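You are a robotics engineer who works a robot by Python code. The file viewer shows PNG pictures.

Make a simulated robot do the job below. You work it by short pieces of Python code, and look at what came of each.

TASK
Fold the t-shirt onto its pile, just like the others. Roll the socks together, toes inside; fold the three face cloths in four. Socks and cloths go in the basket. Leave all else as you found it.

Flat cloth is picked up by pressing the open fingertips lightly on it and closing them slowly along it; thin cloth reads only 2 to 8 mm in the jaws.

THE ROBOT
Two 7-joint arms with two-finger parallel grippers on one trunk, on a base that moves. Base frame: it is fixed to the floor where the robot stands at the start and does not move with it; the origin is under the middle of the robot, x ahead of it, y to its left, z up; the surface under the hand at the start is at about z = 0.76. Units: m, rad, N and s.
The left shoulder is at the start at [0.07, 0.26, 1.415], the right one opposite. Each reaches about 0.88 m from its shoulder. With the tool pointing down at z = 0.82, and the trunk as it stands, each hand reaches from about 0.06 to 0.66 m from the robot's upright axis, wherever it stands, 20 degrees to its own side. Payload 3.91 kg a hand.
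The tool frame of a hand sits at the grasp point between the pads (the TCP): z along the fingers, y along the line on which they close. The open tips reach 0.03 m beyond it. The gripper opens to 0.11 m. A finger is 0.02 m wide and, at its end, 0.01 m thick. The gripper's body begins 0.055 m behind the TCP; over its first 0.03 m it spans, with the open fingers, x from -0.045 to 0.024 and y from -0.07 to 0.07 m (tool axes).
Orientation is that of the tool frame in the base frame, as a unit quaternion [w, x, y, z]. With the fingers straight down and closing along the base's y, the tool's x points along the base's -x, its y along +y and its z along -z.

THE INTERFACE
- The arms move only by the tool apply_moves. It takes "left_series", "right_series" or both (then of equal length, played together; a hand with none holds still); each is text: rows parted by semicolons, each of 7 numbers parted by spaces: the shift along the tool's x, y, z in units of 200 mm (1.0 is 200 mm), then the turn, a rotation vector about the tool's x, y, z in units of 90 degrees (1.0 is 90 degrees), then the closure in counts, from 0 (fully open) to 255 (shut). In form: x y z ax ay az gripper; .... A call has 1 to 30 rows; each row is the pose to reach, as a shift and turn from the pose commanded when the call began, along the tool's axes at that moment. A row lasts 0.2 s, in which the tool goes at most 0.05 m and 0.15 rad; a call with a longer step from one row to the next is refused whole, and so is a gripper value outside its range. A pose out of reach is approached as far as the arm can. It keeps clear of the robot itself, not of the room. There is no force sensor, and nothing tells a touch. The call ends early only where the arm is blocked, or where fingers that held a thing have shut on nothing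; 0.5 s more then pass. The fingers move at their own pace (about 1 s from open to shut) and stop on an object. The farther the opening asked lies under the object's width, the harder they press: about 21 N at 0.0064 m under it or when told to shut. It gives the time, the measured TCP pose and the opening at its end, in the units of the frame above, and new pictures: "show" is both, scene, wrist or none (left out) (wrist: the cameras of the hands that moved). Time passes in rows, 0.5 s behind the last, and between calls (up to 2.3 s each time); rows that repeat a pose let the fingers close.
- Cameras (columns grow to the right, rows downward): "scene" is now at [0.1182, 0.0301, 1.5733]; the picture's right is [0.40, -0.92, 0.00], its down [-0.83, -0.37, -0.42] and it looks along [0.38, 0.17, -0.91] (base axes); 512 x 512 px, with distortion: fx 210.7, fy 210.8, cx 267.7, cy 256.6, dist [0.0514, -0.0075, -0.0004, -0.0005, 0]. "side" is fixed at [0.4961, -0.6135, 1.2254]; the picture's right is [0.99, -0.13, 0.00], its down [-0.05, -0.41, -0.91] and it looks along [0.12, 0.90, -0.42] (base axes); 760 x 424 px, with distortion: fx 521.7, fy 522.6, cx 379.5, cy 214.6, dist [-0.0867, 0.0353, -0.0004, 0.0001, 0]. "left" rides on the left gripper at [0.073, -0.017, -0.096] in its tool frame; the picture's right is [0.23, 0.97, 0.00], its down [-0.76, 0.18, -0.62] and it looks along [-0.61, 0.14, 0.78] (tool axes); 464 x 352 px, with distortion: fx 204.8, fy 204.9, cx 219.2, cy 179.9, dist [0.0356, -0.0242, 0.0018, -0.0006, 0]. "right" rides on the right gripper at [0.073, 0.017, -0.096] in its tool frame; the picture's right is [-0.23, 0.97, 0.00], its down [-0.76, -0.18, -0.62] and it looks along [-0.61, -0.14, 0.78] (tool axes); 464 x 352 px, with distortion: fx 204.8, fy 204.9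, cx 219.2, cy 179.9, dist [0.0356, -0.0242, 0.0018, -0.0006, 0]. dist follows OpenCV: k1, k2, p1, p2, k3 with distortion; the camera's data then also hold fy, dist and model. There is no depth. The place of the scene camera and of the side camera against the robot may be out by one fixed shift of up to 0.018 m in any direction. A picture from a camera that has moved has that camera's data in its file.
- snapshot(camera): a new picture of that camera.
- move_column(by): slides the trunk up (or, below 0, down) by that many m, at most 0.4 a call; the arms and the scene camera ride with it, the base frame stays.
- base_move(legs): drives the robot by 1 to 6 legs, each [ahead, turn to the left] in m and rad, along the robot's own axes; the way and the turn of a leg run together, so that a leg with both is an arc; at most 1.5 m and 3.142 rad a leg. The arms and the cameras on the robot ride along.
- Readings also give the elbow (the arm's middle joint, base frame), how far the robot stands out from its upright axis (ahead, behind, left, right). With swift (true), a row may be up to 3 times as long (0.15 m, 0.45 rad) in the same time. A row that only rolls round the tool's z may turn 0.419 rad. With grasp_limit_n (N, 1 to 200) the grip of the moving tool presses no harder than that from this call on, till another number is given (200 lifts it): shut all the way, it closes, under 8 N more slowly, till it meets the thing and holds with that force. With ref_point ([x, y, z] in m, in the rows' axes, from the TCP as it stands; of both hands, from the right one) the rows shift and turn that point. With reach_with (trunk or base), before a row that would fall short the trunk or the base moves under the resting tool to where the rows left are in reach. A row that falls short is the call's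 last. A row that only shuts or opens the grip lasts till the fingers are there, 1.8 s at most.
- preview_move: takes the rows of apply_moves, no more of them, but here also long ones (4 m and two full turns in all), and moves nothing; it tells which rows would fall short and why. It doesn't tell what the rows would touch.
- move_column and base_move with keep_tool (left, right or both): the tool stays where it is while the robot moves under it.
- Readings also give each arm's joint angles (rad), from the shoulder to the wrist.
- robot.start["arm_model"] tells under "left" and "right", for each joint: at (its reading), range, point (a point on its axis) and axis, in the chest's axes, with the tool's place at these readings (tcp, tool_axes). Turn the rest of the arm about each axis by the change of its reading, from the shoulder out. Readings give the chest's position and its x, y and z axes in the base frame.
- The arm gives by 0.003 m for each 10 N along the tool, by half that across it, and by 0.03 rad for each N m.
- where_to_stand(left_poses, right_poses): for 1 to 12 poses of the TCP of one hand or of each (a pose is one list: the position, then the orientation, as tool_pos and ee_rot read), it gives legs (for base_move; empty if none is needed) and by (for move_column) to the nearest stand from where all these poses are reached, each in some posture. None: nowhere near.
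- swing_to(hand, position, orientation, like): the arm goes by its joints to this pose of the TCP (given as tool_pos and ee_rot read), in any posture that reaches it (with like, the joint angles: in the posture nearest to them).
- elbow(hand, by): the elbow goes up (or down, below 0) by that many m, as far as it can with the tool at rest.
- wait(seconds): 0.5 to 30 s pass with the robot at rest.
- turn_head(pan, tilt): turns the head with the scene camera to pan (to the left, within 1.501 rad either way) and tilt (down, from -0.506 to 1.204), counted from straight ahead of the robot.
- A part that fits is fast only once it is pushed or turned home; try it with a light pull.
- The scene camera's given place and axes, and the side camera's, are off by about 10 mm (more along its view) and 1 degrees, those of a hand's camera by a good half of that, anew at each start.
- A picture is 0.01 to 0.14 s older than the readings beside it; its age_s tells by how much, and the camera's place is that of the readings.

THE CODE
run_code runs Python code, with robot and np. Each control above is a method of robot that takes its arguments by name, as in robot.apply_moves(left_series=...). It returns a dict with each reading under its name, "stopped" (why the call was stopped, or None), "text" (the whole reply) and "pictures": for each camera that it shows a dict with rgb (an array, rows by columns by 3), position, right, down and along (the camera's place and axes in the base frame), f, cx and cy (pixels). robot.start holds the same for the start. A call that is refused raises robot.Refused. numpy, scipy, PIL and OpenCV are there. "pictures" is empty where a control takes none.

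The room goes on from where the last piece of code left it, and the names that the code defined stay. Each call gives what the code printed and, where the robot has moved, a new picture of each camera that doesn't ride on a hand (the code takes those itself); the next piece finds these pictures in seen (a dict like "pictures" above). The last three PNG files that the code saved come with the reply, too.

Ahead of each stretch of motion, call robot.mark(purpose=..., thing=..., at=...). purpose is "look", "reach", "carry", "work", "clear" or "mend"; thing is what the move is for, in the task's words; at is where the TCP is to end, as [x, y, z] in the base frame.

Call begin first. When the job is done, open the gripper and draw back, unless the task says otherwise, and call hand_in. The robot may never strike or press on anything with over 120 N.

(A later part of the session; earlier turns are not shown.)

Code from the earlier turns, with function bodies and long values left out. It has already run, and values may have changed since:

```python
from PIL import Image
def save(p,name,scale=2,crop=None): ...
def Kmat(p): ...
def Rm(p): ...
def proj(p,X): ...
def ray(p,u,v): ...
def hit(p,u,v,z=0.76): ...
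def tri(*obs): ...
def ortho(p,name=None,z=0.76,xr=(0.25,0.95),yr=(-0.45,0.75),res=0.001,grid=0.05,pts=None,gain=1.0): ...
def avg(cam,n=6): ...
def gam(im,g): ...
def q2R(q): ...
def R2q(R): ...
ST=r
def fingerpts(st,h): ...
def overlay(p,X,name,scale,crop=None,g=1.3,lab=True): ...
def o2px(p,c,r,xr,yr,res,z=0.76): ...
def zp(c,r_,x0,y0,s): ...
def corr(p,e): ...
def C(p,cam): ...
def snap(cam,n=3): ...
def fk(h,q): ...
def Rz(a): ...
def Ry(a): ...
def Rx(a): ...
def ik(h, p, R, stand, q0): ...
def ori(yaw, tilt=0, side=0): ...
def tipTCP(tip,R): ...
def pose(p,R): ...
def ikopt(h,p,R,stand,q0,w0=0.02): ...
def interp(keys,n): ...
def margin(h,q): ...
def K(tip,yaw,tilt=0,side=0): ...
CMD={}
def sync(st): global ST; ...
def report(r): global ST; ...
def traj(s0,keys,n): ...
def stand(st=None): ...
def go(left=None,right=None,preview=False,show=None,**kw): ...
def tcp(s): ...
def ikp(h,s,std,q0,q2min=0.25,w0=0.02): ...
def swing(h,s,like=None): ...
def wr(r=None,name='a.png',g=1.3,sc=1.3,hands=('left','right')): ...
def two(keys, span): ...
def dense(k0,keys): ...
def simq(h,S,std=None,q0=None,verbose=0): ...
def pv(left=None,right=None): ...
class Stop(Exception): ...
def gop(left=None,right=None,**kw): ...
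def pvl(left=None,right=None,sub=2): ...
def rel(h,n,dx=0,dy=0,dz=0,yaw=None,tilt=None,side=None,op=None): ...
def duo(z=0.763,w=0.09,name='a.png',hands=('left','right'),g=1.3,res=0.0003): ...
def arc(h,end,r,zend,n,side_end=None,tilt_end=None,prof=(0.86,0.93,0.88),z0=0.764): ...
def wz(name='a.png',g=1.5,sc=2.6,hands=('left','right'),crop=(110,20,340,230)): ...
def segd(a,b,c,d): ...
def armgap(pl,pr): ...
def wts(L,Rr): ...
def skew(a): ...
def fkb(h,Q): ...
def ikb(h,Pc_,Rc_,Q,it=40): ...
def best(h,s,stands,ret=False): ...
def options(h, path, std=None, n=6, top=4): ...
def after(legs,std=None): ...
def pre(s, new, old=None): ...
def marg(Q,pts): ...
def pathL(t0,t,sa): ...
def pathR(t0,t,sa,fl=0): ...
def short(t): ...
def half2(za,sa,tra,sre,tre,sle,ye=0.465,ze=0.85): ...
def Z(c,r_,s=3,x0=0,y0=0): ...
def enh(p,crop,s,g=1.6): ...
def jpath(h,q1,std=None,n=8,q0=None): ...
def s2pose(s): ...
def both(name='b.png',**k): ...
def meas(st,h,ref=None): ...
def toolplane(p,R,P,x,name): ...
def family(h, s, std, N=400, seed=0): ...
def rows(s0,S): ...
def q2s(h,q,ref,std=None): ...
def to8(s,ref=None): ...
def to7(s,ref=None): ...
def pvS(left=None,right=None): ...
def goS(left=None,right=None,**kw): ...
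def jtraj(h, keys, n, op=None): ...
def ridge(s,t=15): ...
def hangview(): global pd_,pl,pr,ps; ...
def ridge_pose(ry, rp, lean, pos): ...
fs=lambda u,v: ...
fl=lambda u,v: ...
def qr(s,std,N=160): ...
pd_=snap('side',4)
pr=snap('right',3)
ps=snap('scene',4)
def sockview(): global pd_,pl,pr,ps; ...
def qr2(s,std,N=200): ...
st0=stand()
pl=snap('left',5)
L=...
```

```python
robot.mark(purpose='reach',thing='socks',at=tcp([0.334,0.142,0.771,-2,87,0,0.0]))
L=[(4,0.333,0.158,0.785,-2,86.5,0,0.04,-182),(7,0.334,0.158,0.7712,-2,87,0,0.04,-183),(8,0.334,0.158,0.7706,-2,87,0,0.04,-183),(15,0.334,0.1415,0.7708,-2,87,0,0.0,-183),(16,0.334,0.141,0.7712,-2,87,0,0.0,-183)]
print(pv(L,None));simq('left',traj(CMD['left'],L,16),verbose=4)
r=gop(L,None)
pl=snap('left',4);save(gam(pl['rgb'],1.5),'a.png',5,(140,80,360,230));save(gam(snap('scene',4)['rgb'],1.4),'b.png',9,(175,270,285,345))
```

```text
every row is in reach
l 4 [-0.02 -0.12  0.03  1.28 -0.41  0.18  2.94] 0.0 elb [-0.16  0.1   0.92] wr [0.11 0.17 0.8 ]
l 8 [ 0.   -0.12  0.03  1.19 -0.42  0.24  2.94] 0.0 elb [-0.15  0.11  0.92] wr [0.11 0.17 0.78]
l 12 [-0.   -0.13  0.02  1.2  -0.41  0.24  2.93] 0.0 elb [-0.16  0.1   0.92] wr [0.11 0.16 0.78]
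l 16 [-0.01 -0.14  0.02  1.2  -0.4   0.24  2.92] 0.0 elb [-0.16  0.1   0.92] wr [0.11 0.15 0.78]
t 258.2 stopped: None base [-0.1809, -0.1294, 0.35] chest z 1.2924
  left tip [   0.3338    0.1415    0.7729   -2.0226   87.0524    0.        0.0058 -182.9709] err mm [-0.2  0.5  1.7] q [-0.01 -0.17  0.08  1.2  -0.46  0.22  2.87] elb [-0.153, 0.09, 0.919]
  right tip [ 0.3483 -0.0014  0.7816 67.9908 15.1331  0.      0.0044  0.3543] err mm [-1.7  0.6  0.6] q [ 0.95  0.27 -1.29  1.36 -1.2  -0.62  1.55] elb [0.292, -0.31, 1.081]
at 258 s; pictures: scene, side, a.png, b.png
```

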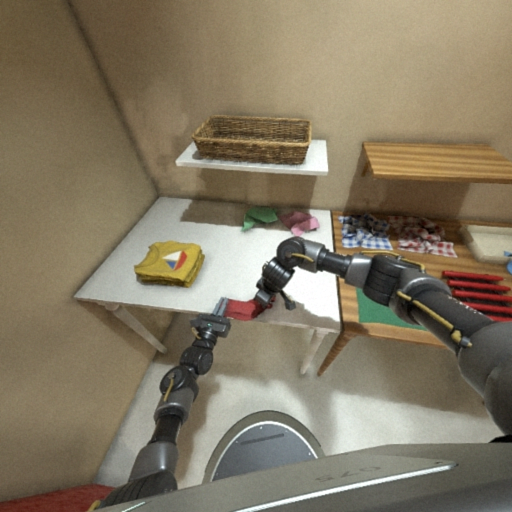

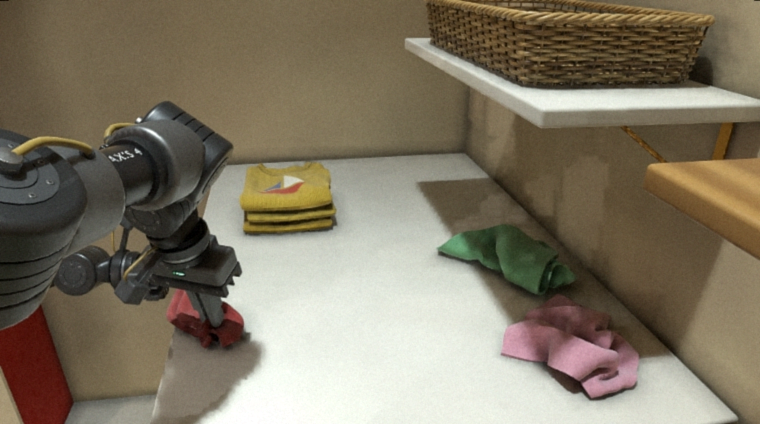

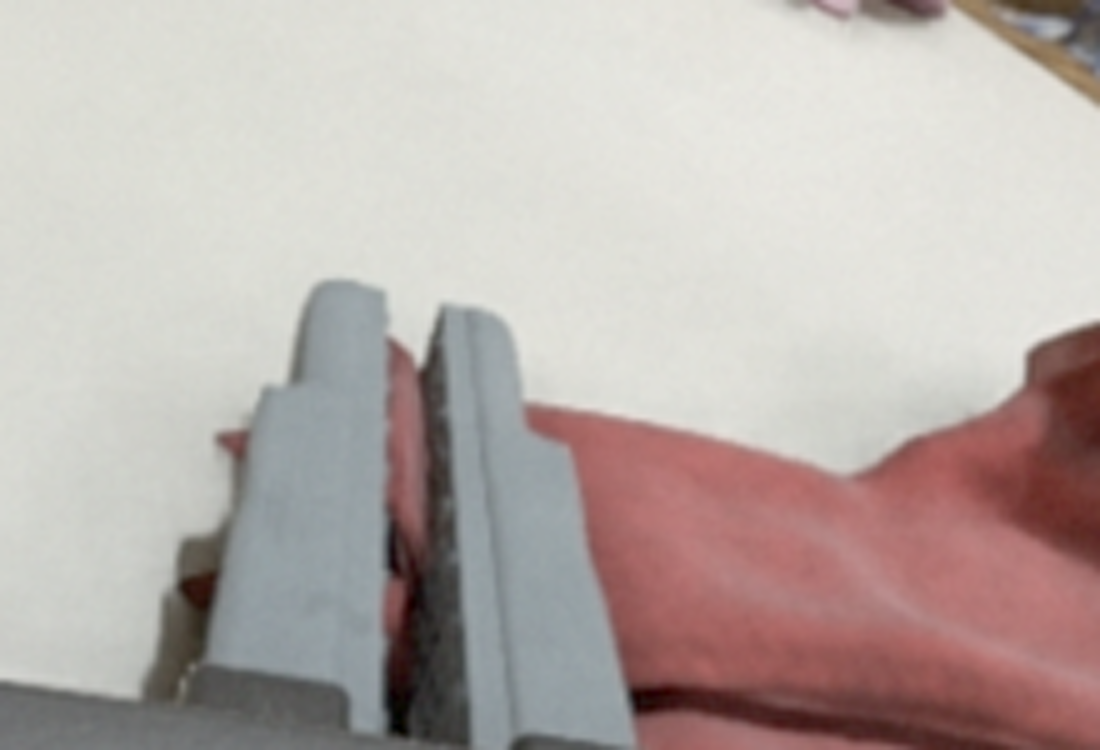

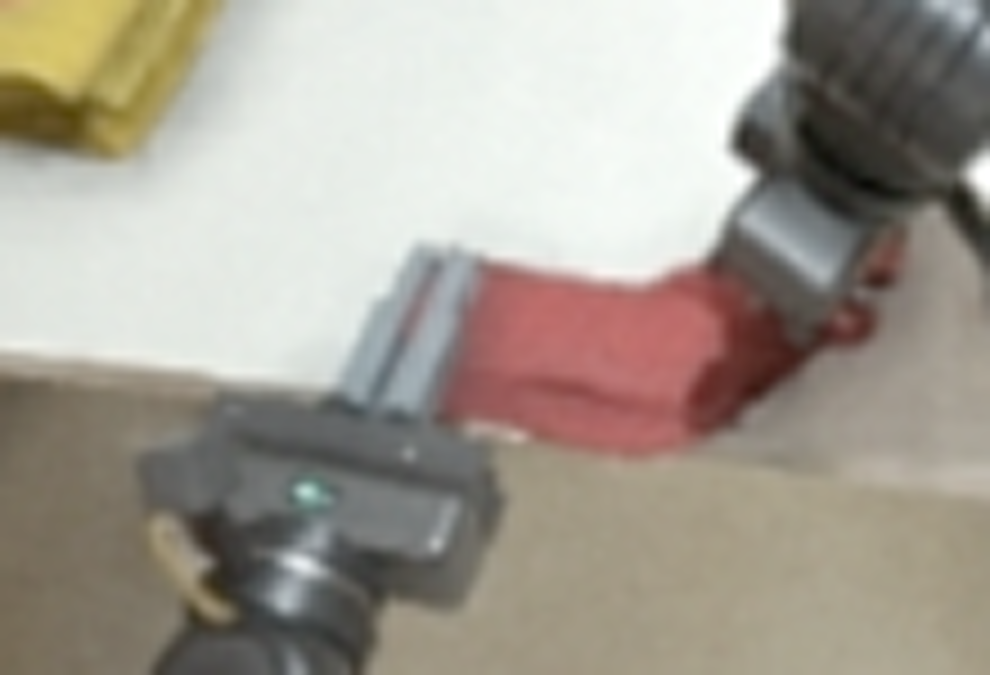

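```python
robot.mark(purpose='work',thing='socks',at=tcp([0.334,0.15,0.795,-2,88,0,0.0]))
L=[(3,0.334,0.142,0.783,-2,87.5,0,0,-172),(8,0.334,0.146,0.794,-2,88,0,0,-135),(22,0.334,0.15,0.795,-2,88,0,0,-35)]
Rr=[(3,0.349,0.005,0.787,66,14,0,0,0),(8,0.348,0.022,0.797,60,11,0,0,0),(22,0.344,0.058,0.795,42,2,0,0,0)]
print(pv(L,Rr));simq('left',traj(CMD['left'],L,22),verbose=8);simq('right',traj(CMD['right'],Rr,22),verbose=8)
r=gop(L,Rr)
def rollview(c=(0.32,0.11,0.79)):
    global pd_,pr,ps,pl
    pd_=snap('side',4);pr=snap('right',3);ps=snap('scene',5);pl=snap('left',3)
    def cr(p,w,h,sc):
        u,v=proj(p,np.array([c]))[0];H,W=p['rgb'].shape[:2];x0=int(np.clip(u-w/2,0,W-w));y0=int(np.clip(v-h/2,0,H-h))
        return overlay(p,None,None,sc,(x0,y0,x0+w,y0+h),1.5)
    Image.fromarray(np.hstack([cr(pl,240,220,3.2),cr(pr,240,220,3.2)])).save('a.png')
    Image.fromarray(np.hstack([cr(ps,80,70,10),cr(pd_,160,140,5)])).save('b.png')
rollview()
```

```text
step too long left [0.005 0.158]
l 8 [-0.03 -0.06 -0.14  1.31 -0.25  0.22  2.23] 0.0 elb [-0.17  0.12  0.91] wr [0.11 0.15 0.8 ]
l 16 [ 0.02  0.09 -0.46  1.32  0.07  0.23  1.27] 0.0 elb [-0.18  0.17  0.92] wr [0.11 0.16 0.8 ]
l 22 [ 0.06  0.16 -0.6   1.32  0.21  0.22  0.83] 0.0 elb [-0.17  0.19  0.92] wr [0.11 0.16 0.8 ]
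r 8 [ 1.    0.14 -1.27  1.23 -1.33 -0.64  1.74] 0.0 elb [ 0.29 -0.26  1.1 ] wr [ 0.33 -0.01  1.01]
r 16 [ 1.05 -0.02 -1.26  0.95 -1.39 -0.63  1.89] 0.0 elb [ 0.28 -0.2   1.11] wr [0.33 0.03 1.02]
r 22 [ 1.07 -0.1  -1.25  0.78 -1.4  -0.61  1.92] 0.0 elb [ 0.27 -0.17  1.12] wr [0.34 0.05 1.01]
Traceback (most recent call last):
  File "code133", line 5, in <module>
    r=gop(L,Rr)
  File "code24", line 13, in gop
    if t!='every row is in reach': raise Stop(t)
                                   ^^^^^^^^^^^^^
Stop: step too long left [0.005 0.158]
at 258 s; pictures: none, as the robot has not moved
```

```python
qn=np.array(ST['right_joint angles'])
def clear_AB(sA,sB):
    # least gap between rough boxes of the two hands (body and camera), by sampled points
    def pts(s,h):
        p,R=s2pose(np.array(s,float));sg=-1 if h=='left' else 1
        g=lambda a,b,n:np.linspace(a,b,n)
        P=[np.stack(np.meshgrid(g(-.045,.024,6),g(-.07,.07,11),g(-.115,-.055,5)),-1).reshape(-1,3),
           np.stack(np.meshgrid(g(.05,.095,4),g(sg*.017-.022,sg*.017+.022,4),g(-.12,-.075,4)),-1).reshape(-1,3),
           np.stack(np.meshgrid(g(-.045,.045,6),g(-.045,.045,6),g(-.24,-.115,8)),-1).reshape(-1,3)]
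        return np.vstack(P)@R.T+p
    from scipy.spatial import cKDTree
    return cKDTree(pts(sA,'right')).query(pts(sB,'left'))[0].min()
for yB in (0.15,0.11):
  for yaw in (0,20):
    for tilt,side in ((10,25),(0,25),(10,40),(-8,15)):
        s=[0.315,yB-0.042,0.785,yaw,tilt,side,0]
        q,e,pts=ikp('right',s,stand(),qn,q2min=0.05)
        cl=min(clear_AB(s,[0.334,yB,0.79,-2,88,0,0,ro]) for ro in(90,110,130,145))
        print(yB,yaw,tilt,side,np.round(q,2),round(e,3),'gap',round(cl,3))
```

```text
0.15 0 10 25 [ 0.7   0.07 -0.96  1.29 -0.97 -0.89  2.27] 0.0 gap 0.018
0.15 0 0 25 [ 0.79  0.05 -0.97  1.13 -1.11 -0.68  2.4 ] 0.0 gap 0.034
0.15 0 10 40 [ 0.58  0.19 -0.94  1.39 -0.71 -0.65  2.04] 0.0 gap 0.032
0.15 0 -8 15 [ 1.06 -0.08 -1.32  0.79 -1.2  -0.31  2.61] 0.0 gap 0.04
0.15 20 10 25 [ 0.81  0.08 -1.03  1.17 -1.06 -0.62  2.04] 0.0 gap 0.027
0.15 20 0 25 [ 0.99  0.04 -1.28  0.97 -1.09 -0.28  2.22] 0.0 gap 0.044
0.15 20 10 40 [ 0.72  0.17 -0.96  1.18 -0.93 -0.36  1.85] 0.0 gap 0.04
0.15 20 -8 15 [ 0.97 -0.23 -0.63  0.4  -1.26 -0.84  1.75] 0.0 gap 0.044
0.11 0 10 25 [ 0.66  0.16 -0.94  1.42 -1.04 -0.89  2.33] 0.0 gap 0.018
0.11 0 0 25 [ 0.81  0.17 -1.06  1.29 -1.12 -0.61  2.52] 0.0 gap 0.034
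0.11 0 10 40 [ 0.55  0.28 -0.93  1.5  -0.74 -0.64  2.08] 0.0 gap 0.032
0.11 0 -8 15 [ 1.05  0.06 -1.37  1.02 -1.21 -0.3   2.72] 0.0 gap 0.04
0.11 20 10 25 [ 0.78  0.19 -1.03  1.31 -1.1  -0.62  2.09] 0.0 gap 0.027
0.11 20 0 25 [ 0.96  0.16 -1.26  1.14 -1.12 -0.31  2.26] 0.0 gap 0.044
0.11 20 10 40 [ 0.69  0.27 -0.95  1.3  -0.96 -0.35  1.89] 0.0 gap 0.04
0.11 20 -8 15 [ 1.17 -0.02 -1.62  0.87 -1.17 -0.    2.43] 0.0 gap 0.044
at 258 s; pictures: none, as the robot has not moved
```

```python
CMD['right']=CMD['right'][:7]
robot.mark(purpose='work',thing='socks',at=tcp([0.334,0.15,0.795,-2,88,0,0.0]))
L=[(3,0.334,0.142,0.783,-2,87.5,0,0,-172),(8,0.334,0.146,0.794,-2,88,0,0,-137),(24,0.334,0.15,0.795,-2,88,0,0,-38)]
Rr=[(3,0.349,0.005,0.787,66,14,1,0),(8,0.348,0.021,0.797,58,12,5,0),(24,0.345,0.058,0.795,36,8,15,0)]
r=gop(L,Rr)
def rollview(c=(0.32,0.11,0.79)):
    global pd_,pr,ps,pl
    pd_=snap('side',4);pr=snap('right',3);ps=snap('scene',5);pl=snap('left',3)
    def cr(p,w,h,sc):
        u,v=proj(p,np.array([c]))[0];H,W=p['rgb'].shape[:2];x0=int(np.clip(u-w/2,0,W-w));y0=int(np.clip(v-h/2,0,H-h))
        return overlay(p,None,None,sc,(x0,y0,x0+w,y0+h),1.5)
    Image.fromarray(np.hstack([cr(pl,240,220,3.2),cr(pr,240,220,3.2)])).save('a.png')
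    Image.fromarray(np.hstack([cr(ps,80,70,10),cr(pd_,160,140,5)])).save('b.png')
rollview()
```

```text
t 263.6 stopped: None base [-0.1809, -0.1294, 0.35] chest z 1.2927
  left tip [  0.3341   0.1502   0.7954  -1.8889  87.9907   0.       0.0045 -37.8517] err mm [0.1 0.2 0.4] q [ 0.05  0.15 -0.59  1.32  0.2   0.22  0.87] elb [-0.172, 0.192, 0.918]
  right tip [ 0.3435  0.0588  0.796  36.0416  8.3795 15.2212  0.0044] err mm [-1.5  0.8  1. ] q [ 0.95  0.11 -1.12  1.09 -1.26 -0.53  1.93] elb [0.28, -0.252, 1.083]
at 264 s; pictures: scene, side, a.png, b.png
```

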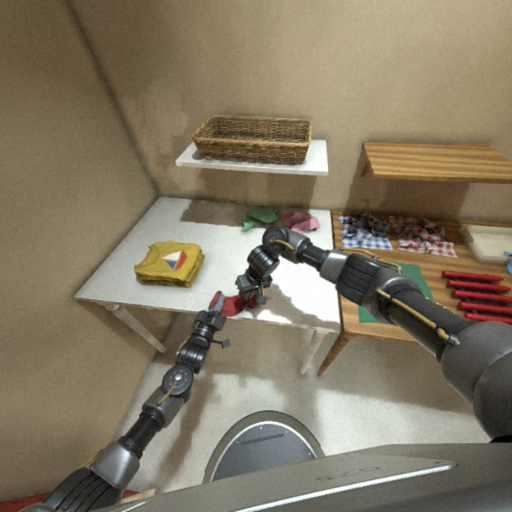

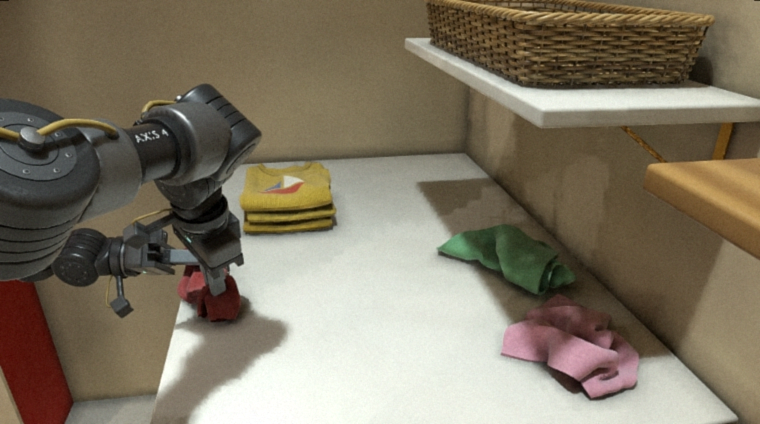

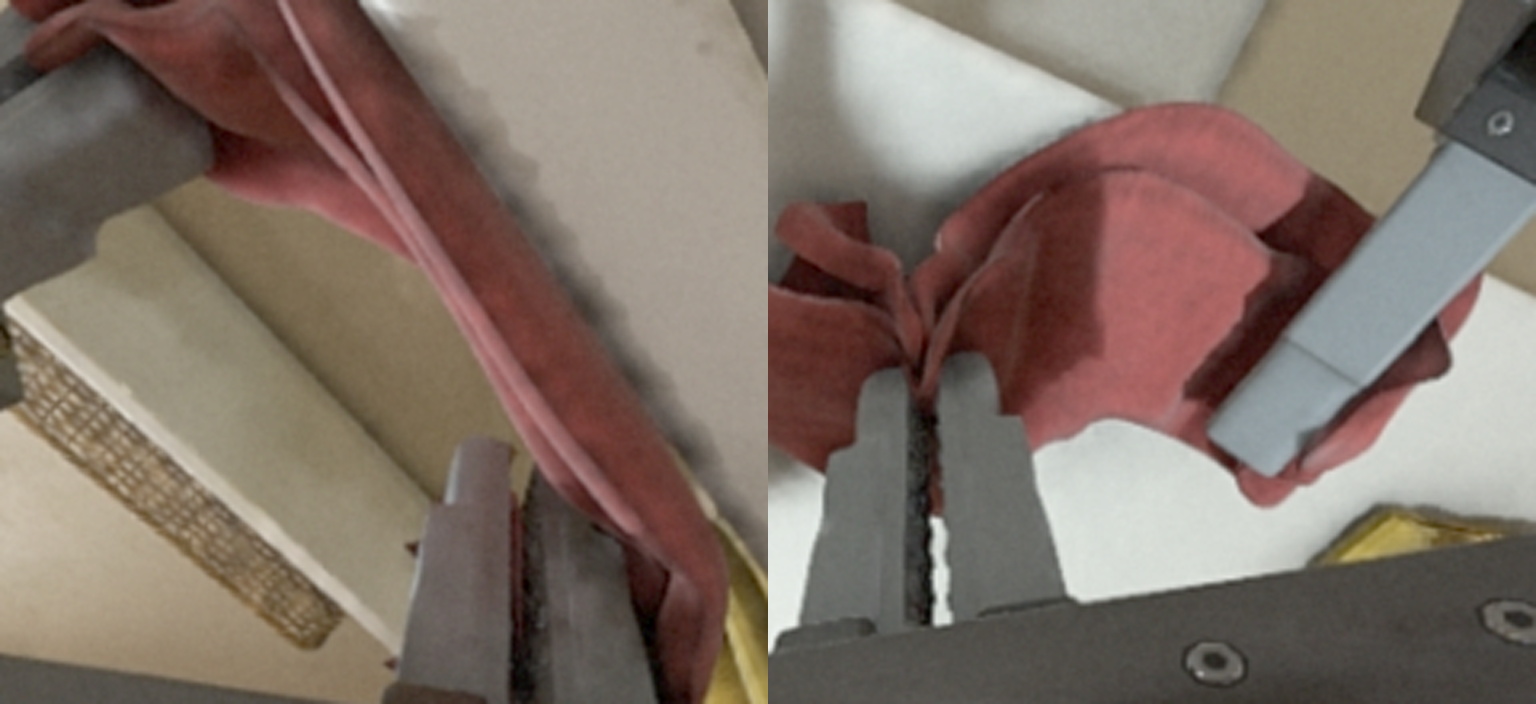

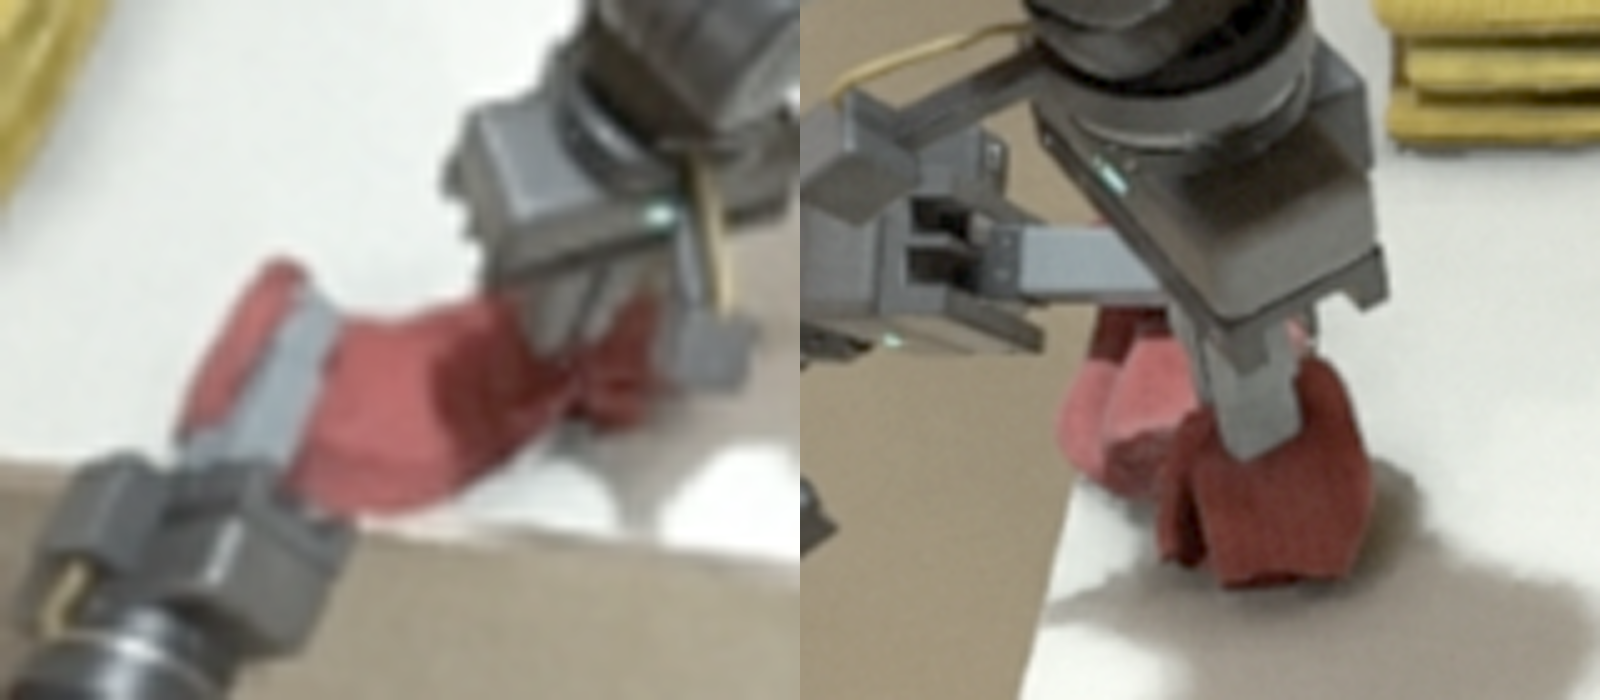

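```python
L=[(17,0.334,0.152,0.795,-2,88,0,0,55)]
Rr=[(17,0.330,0.085,0.790,16,5,23,0)]
r=gop(L,Rr);rollview((0.32,0.125,0.79))
```

```text
t 267.9 stopped: None base [-0.1809, -0.1294, 0.35] chest z 1.2925
  left tip [ 0.3338  0.1525  0.7956 -1.814  88.0466  0.      0.0042 55.1653] err mm [-0.2  0.5  0.6] q [ 0.2   0.28 -1.    1.28  0.56  0.14 -0.48] elb [-0.146, 0.245, 0.9321]
  right tip [ 0.3287  0.0859  0.7912 16.2136  5.201  22.9465  0.0043] err mm [-1.3  0.9  1.2] q [ 0.86  0.1  -1.04  1.14 -1.16 -0.58  2.19] elb [0.263, -0.258, 1.058]
at 268 s; pictures: scene, side, a.png, b.png
```

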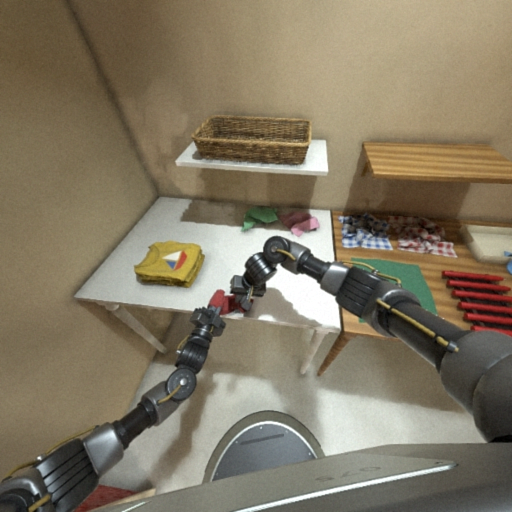

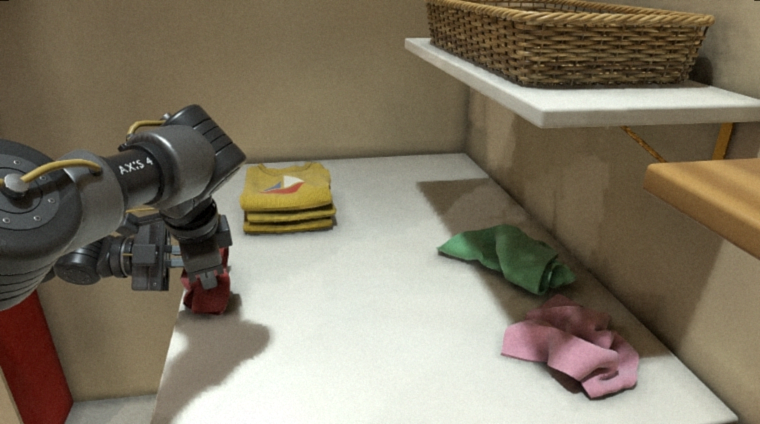

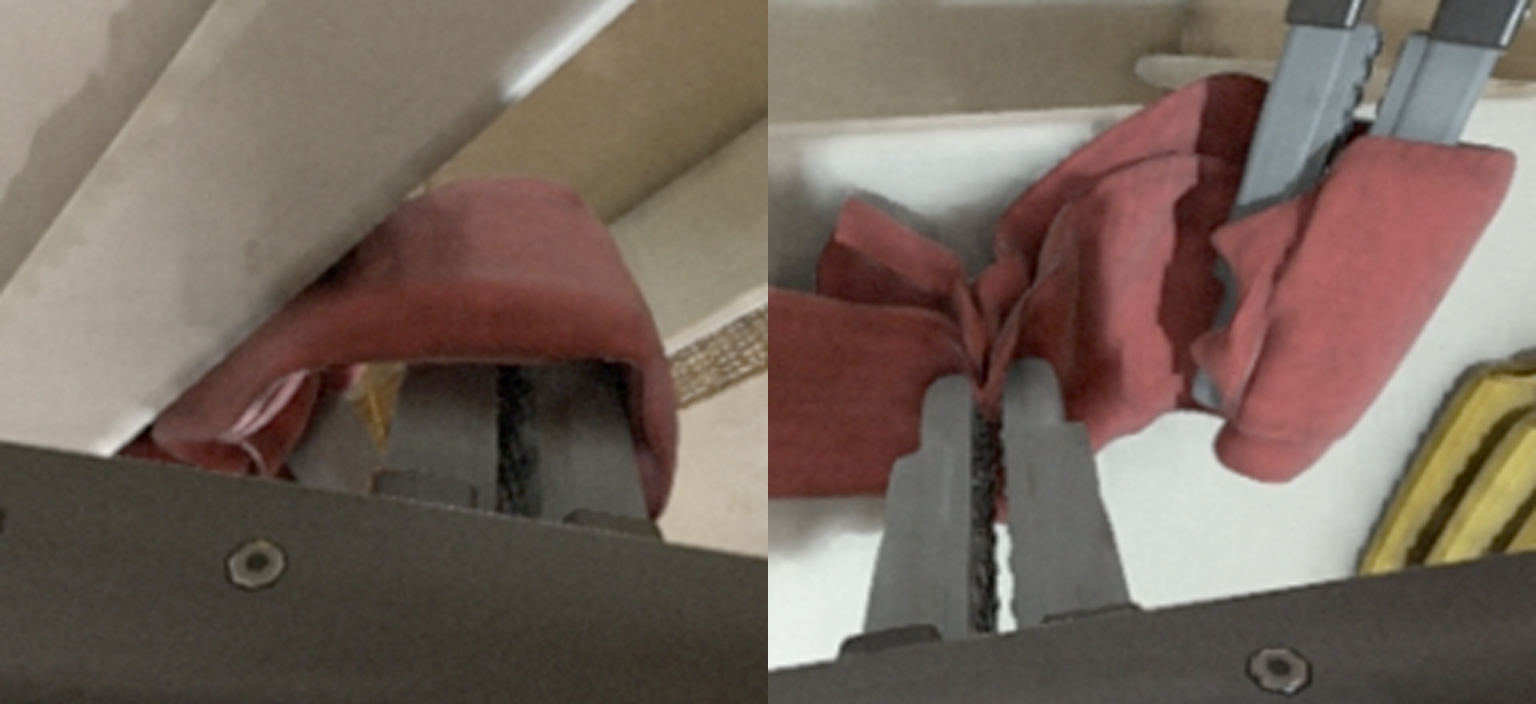

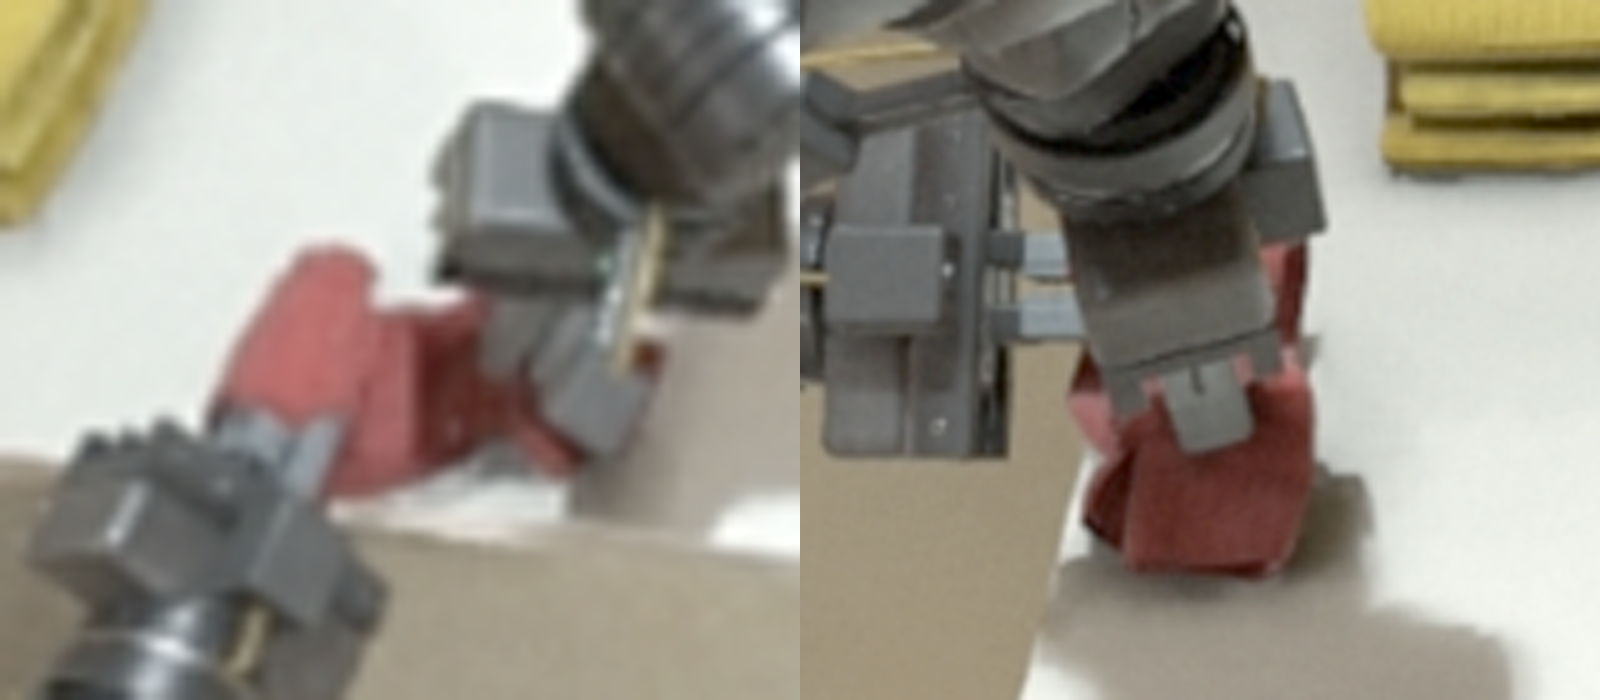

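```python
L=[(15,0.334,0.152,0.790,-2,88,0,0,138)]
Rr=[(15,0.312,0.105,0.783,0,3,28,0)]
r=gop(L,Rr);rollview((0.32,0.13,0.79))
```

```text
t 271.3 stopped: None base [-0.1809, -0.1294, 0.35] chest z 1.293
  left tip [  0.334    0.1521   0.79    -1.7186  87.7955   0.       0.004  137.8395] err mm [-0.   0.1  0. ] q [ 0.36  0.32 -1.38  1.2   0.85  0.02 -1.68] elb [-0.107, 0.272, 0.95]
  right tip [ 0.3113  0.1055  0.7843  0.0541  3.0843 28.1266  0.0042] err mm [-0.7  0.5  1.3] q [ 0.74  0.1  -0.99  1.25 -1.02 -0.7   2.37] elb [0.236, -0.269, 1.025]
at 272 s; pictures: scene, side, a.png, b.png
```

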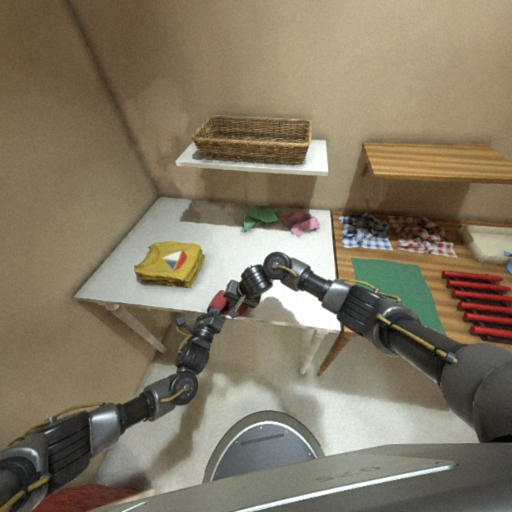

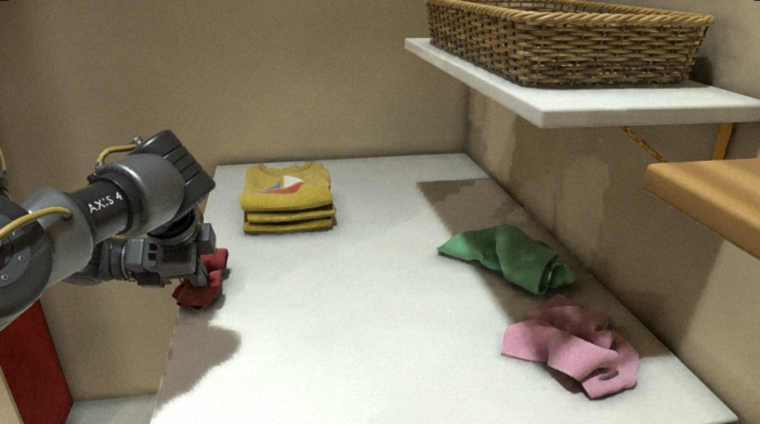

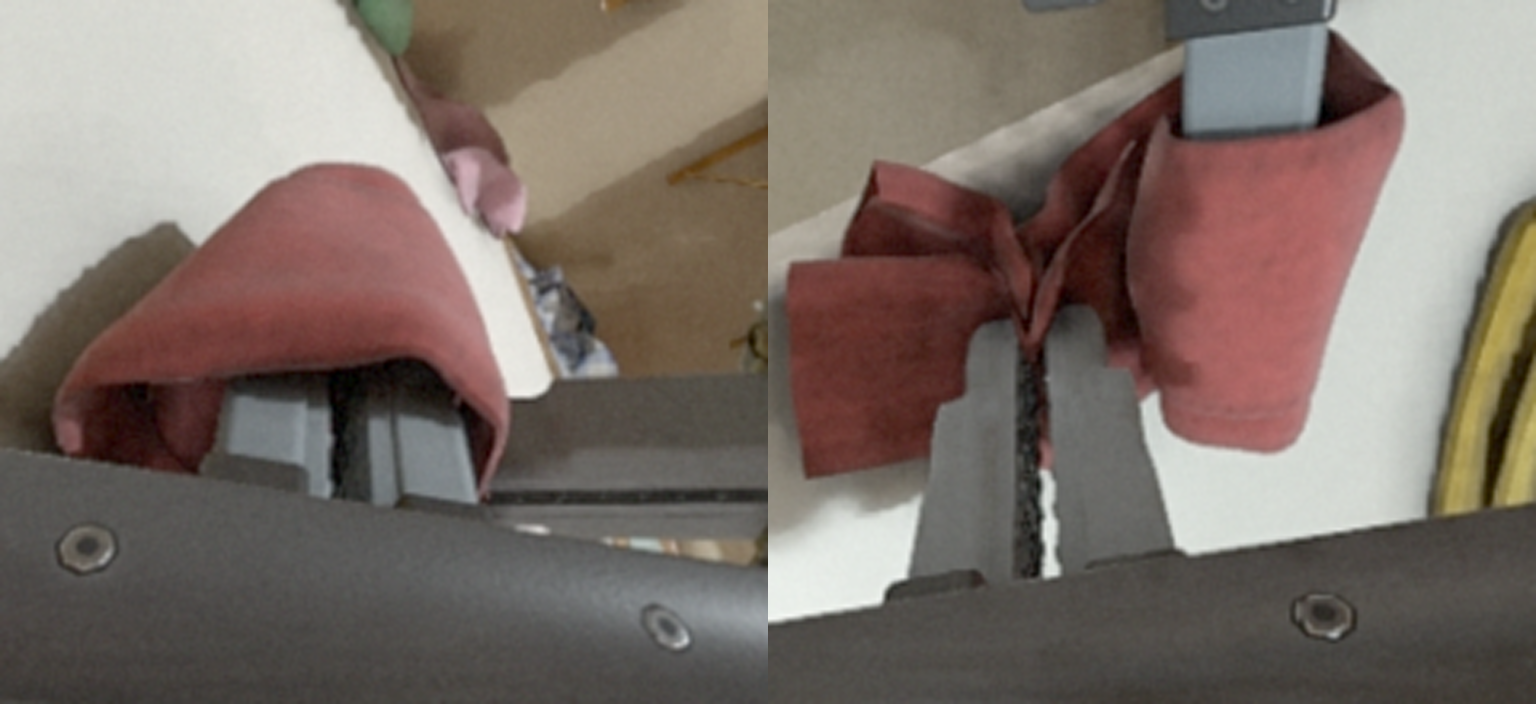

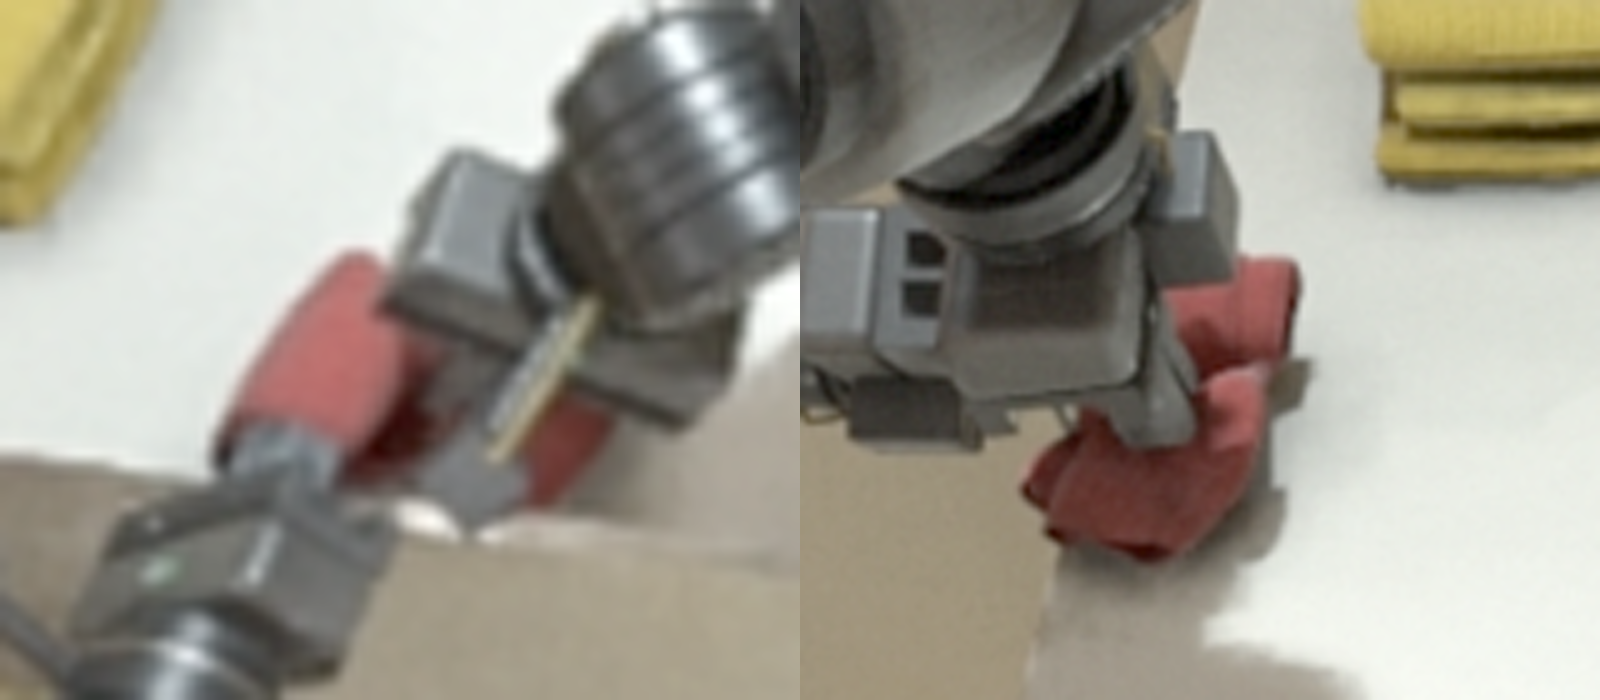

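```python
L=[(3,0.334,0.152,0.786,-2,88,0,0,146),(7,0.334,0.152,0.7845,-2,88,0,0,152),(12,0.334,0.153,0.782,-2,88,0,0,178),(24,0.334,0.158,0.788,-2,88,0,0,236)]
Rr=[(2,0.313,0.106,0.780,0,3,28,0),(6,0.314,0.088,0.783,0,3,28,0.04),(12,0.33,0.06,0.825,2,3,26,0.05),(22,0.345,0.07,0.86,4,-2,20,0.06)]
print(pv(L,Rr));simq('left',traj(CMD['left'],L,24),verbose=6);simq('right',traj(CMD['right'],Rr,24),verbose=6)
SL=traj(CMD['left'],L,24);SR=traj(CMD['right'],Rr,24);print(np.round([clear_AB(a,b) for a,b in zip(SR[::2],SL[::2])],3))
for ro in (245,255,265): print(ro,pvl([(12,0.334,0.153,0.782,-2,88,0,0,178),(28,0.334,0.16,0.788,-2,88,0,0,ro)],None,1))
```

```text
every row is in reach
l 6 [ 0.38  0.32 -1.43  1.16  0.89  0.02 -1.84] 0.0 elb [-0.1   0.27  0.95] wr [0.11 0.16 0.79]
l 12 [ 0.43  0.32 -1.56  1.11  0.97 -0.03 -2.25] 0.0 elb [-0.09  0.27  0.96] wr [0.11 0.16 0.79]
l 18 [ 0.5   0.32 -1.72  1.1   1.06 -0.12 -2.78] 0.0 elb [-0.07  0.28  0.97] wr [0.11 0.16 0.79]
l 24 [ 0.65  0.28 -2.12  1.04  1.25 -0.37 -2.98] 0.0 elb [-0.03  0.29  0.99] wr [0.11 0.17 0.8 ]
r 6 [ 0.73  0.14 -0.98  1.29 -1.04 -0.7   2.38] 0.0 elb [ 0.24 -0.28  1.02] wr [ 0.3  -0.02  0.98]
r 12 [ 0.8   0.19 -0.93  1.39 -1.26 -0.69  2.52] 0.0 elb [ 0.26 -0.3   1.04] wr [ 0.32 -0.04  1.02]
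r 18 [ 0.91  0.12 -0.92  1.26 -1.41 -0.63  2.59] 0.0 elb [ 0.28 -0.26  1.08] wr [ 0.35 -0.02  1.06]
r 24 [ 0.98  0.09 -0.95  1.18 -1.45 -0.58  2.61] 0.0 elb [ 0.29 -0.25  1.1 ] wr [ 0.36 -0.    1.07]
[0.041 0.044 0.05  0.059 0.081 0.11  0.108 0.106 0.106 0.109 0.108 0.109]
245 every row is in reach
255 left hand would fall short: row 27.. (row 27: joint 3, 7 at its end (1 is at the shoulder); short by 0.002 m and 0.052 rad; another posture of the arm reaches the last pose)
265 left hand would fall short: row 25.. (row 25: joint 3, 7 at its end (1 is at the shoulder); short by 0.002 m and 0.105 rad; another posture of the arm reaches the last pose)
at 272 s; pictures: scene, side
```

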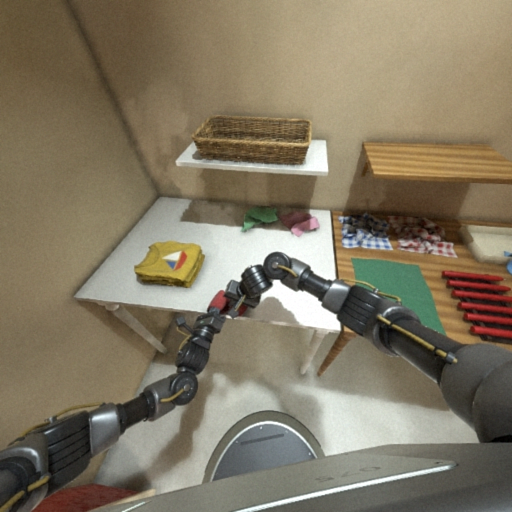

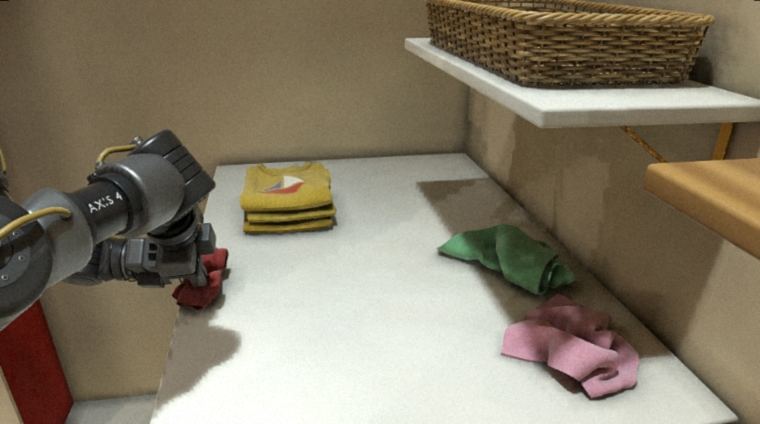

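```python
L=[(3,0.334,0.152,0.786,-2,88,0,0,145),(7,0.334,0.152,0.7845,-2,88,0,0,152),(12,0.334,0.153,0.782,-2,88,0,0,178),(27,0.334,0.16,0.788,-2,88,0,0,246)]
Rr=[(2,0.313,0.106,0.780,0,3,28,0),(6,0.314,0.088,0.783,0,3,28,0.04),(12,0.33,0.07,0.82,2,3,26,0.045),(24,0.34,0.085,0.845,4,0,22,0.05)]
r=gop(L,Rr);rollview((0.32,0.13,0.78))
```

```text
t 277.8 stopped: None base [-0.1809, -0.1294, 0.35] chest z 1.2929
  left tip [  0.3335   0.1604   0.7882  -1.8446  87.9305   0.       0.0039 246.0654] err mm [-0.5  0.4  0.2] q [ 0.75  0.22 -2.41  1.    1.35 -0.58 -3.02] elb [-0.0, 0.28, 1.004]
  right tip [ 0.3388  0.0857  0.846   3.98   -0.0303 22.396   0.0495] err mm [-1.2  0.7  1. ] q [ 0.95  0.1  -1.01  1.21 -1.33 -0.58  2.58] elb [0.282, -0.251, 1.086]
at 278 s; pictures: scene, side, a.png, b.png
```

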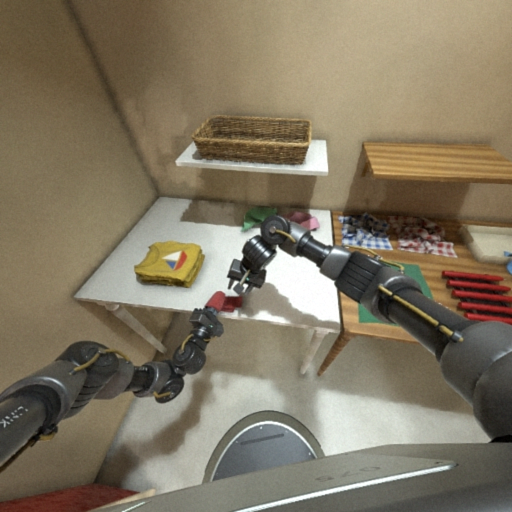

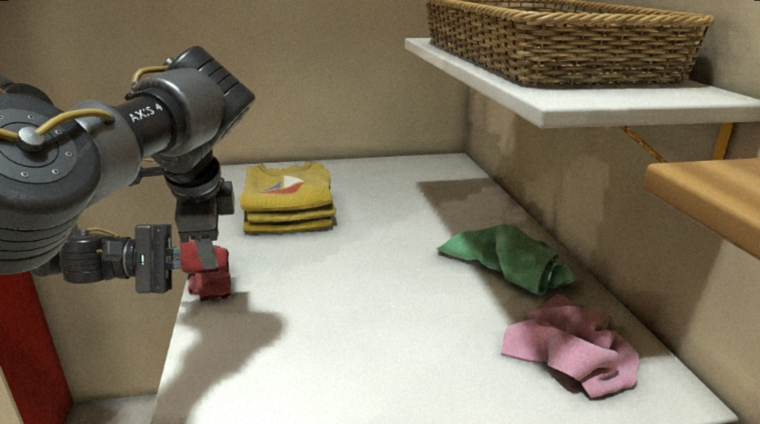

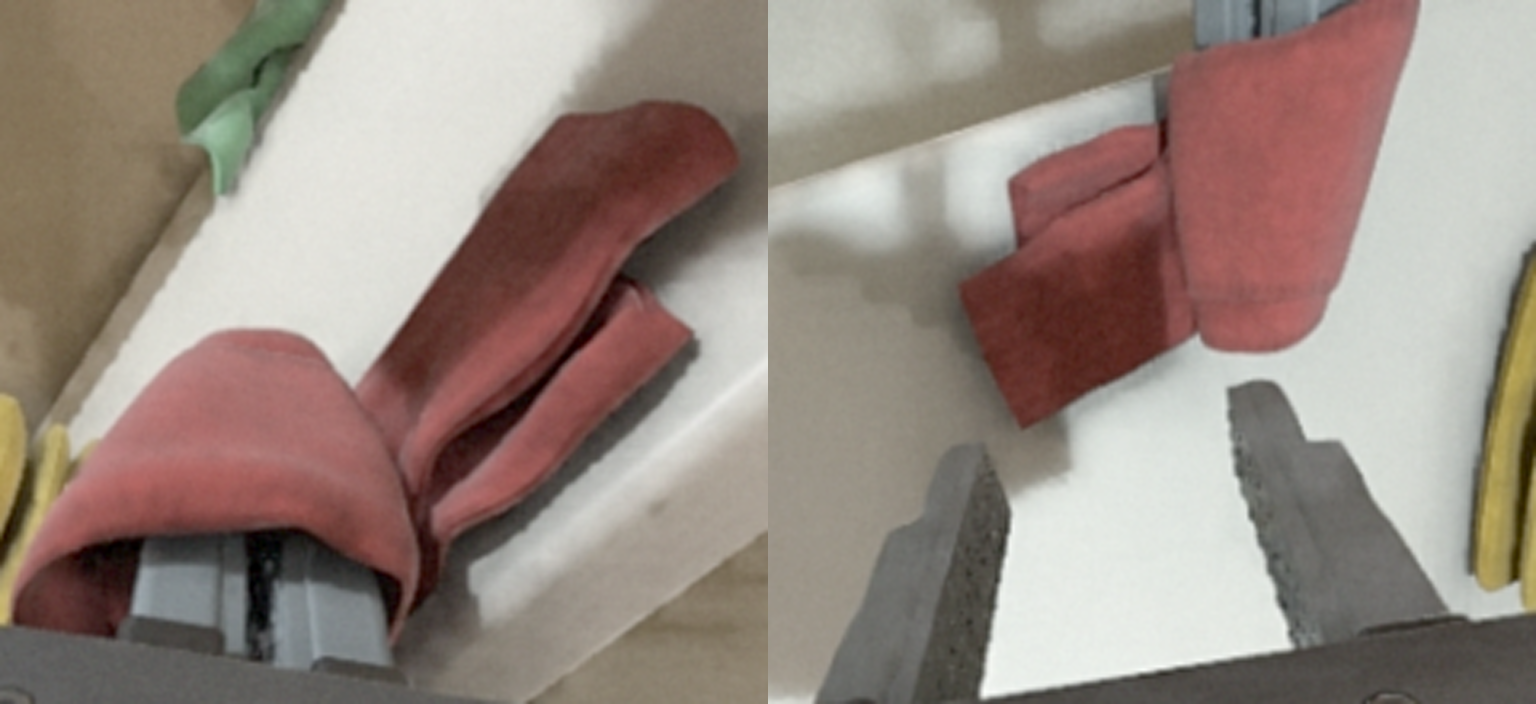

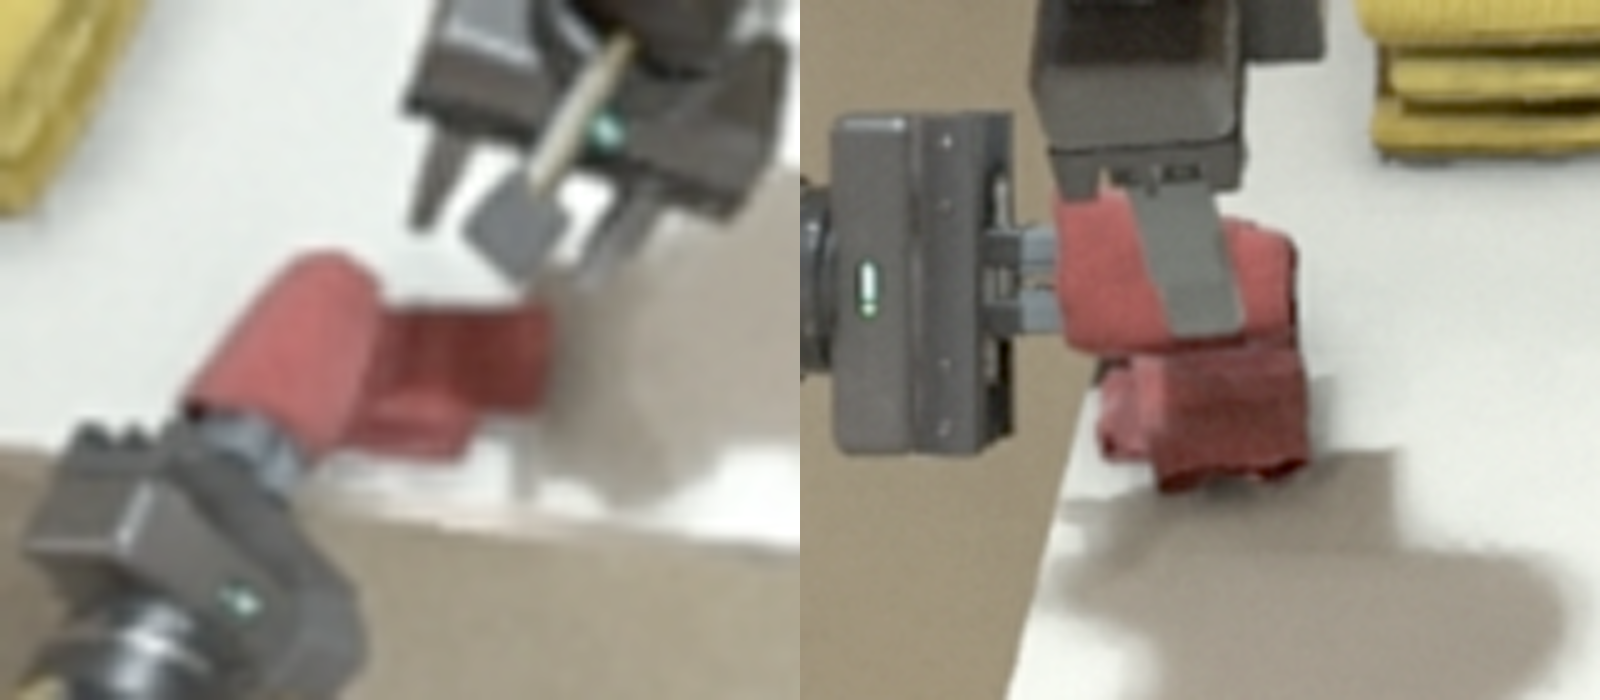

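```python
pr=snap('right',5);pl=snap('left',5);pd_=snap('side',6)
def boxpts(h,parts):
    p=np.array(ST[h+'_tool_pos']);R=q2R(ST[h+'_ee_rot']);return np.array(parts)@R.T+p
op=0.004
P=[[x,sg*(op/2+t),z] for z,w,t in((0.03,0.01,0.01),(0.0,0.012,0.014),(-0.02,0.012,0.014),(-0.03,0.012,0.014),(-0.04,0.012,0.014),(-0.055,0.012,0.014)) for x,sg in((w,1),(w,-1))]
X=boxpts('left',P);print(np.round(X,3))
Image.fromarray(np.hstack([overlay(pl,X,None,4,(110,60,340,240),1.5),overlay(pd_,X,None,8,(150,215,240,305),1.6)])).save('a.png')
Image.fromarray(np.hstack([ortho(pr,z=0.806,xr=(0.24,0.38),yr=(0.05,0.23),res=0.00025,grid=0.01,gain=1.4),ortho(pr,z=0.768,xr=(0.24,0.38),yr=(0.05,0.23),res=0.00025,grid=0.01,gain=1.4)])).save('b.png')
```

```text
[[0.333 0.146 0.781]
 [0.334 0.156 0.803]
 [0.303 0.144 0.78 ]
 [0.304 0.157 0.809]
 [0.283 0.145 0.78 ]
 [0.284 0.158 0.81 ]
 [0.273 0.145 0.781]
 [0.274 0.158 0.81 ]
 [0.263 0.145 0.781]
 [0.264 0.158 0.81 ]
 [0.248 0.146 0.782]
 [0.249 0.159 0.811]]
at 278 s; pictures: a.png, b.png
```

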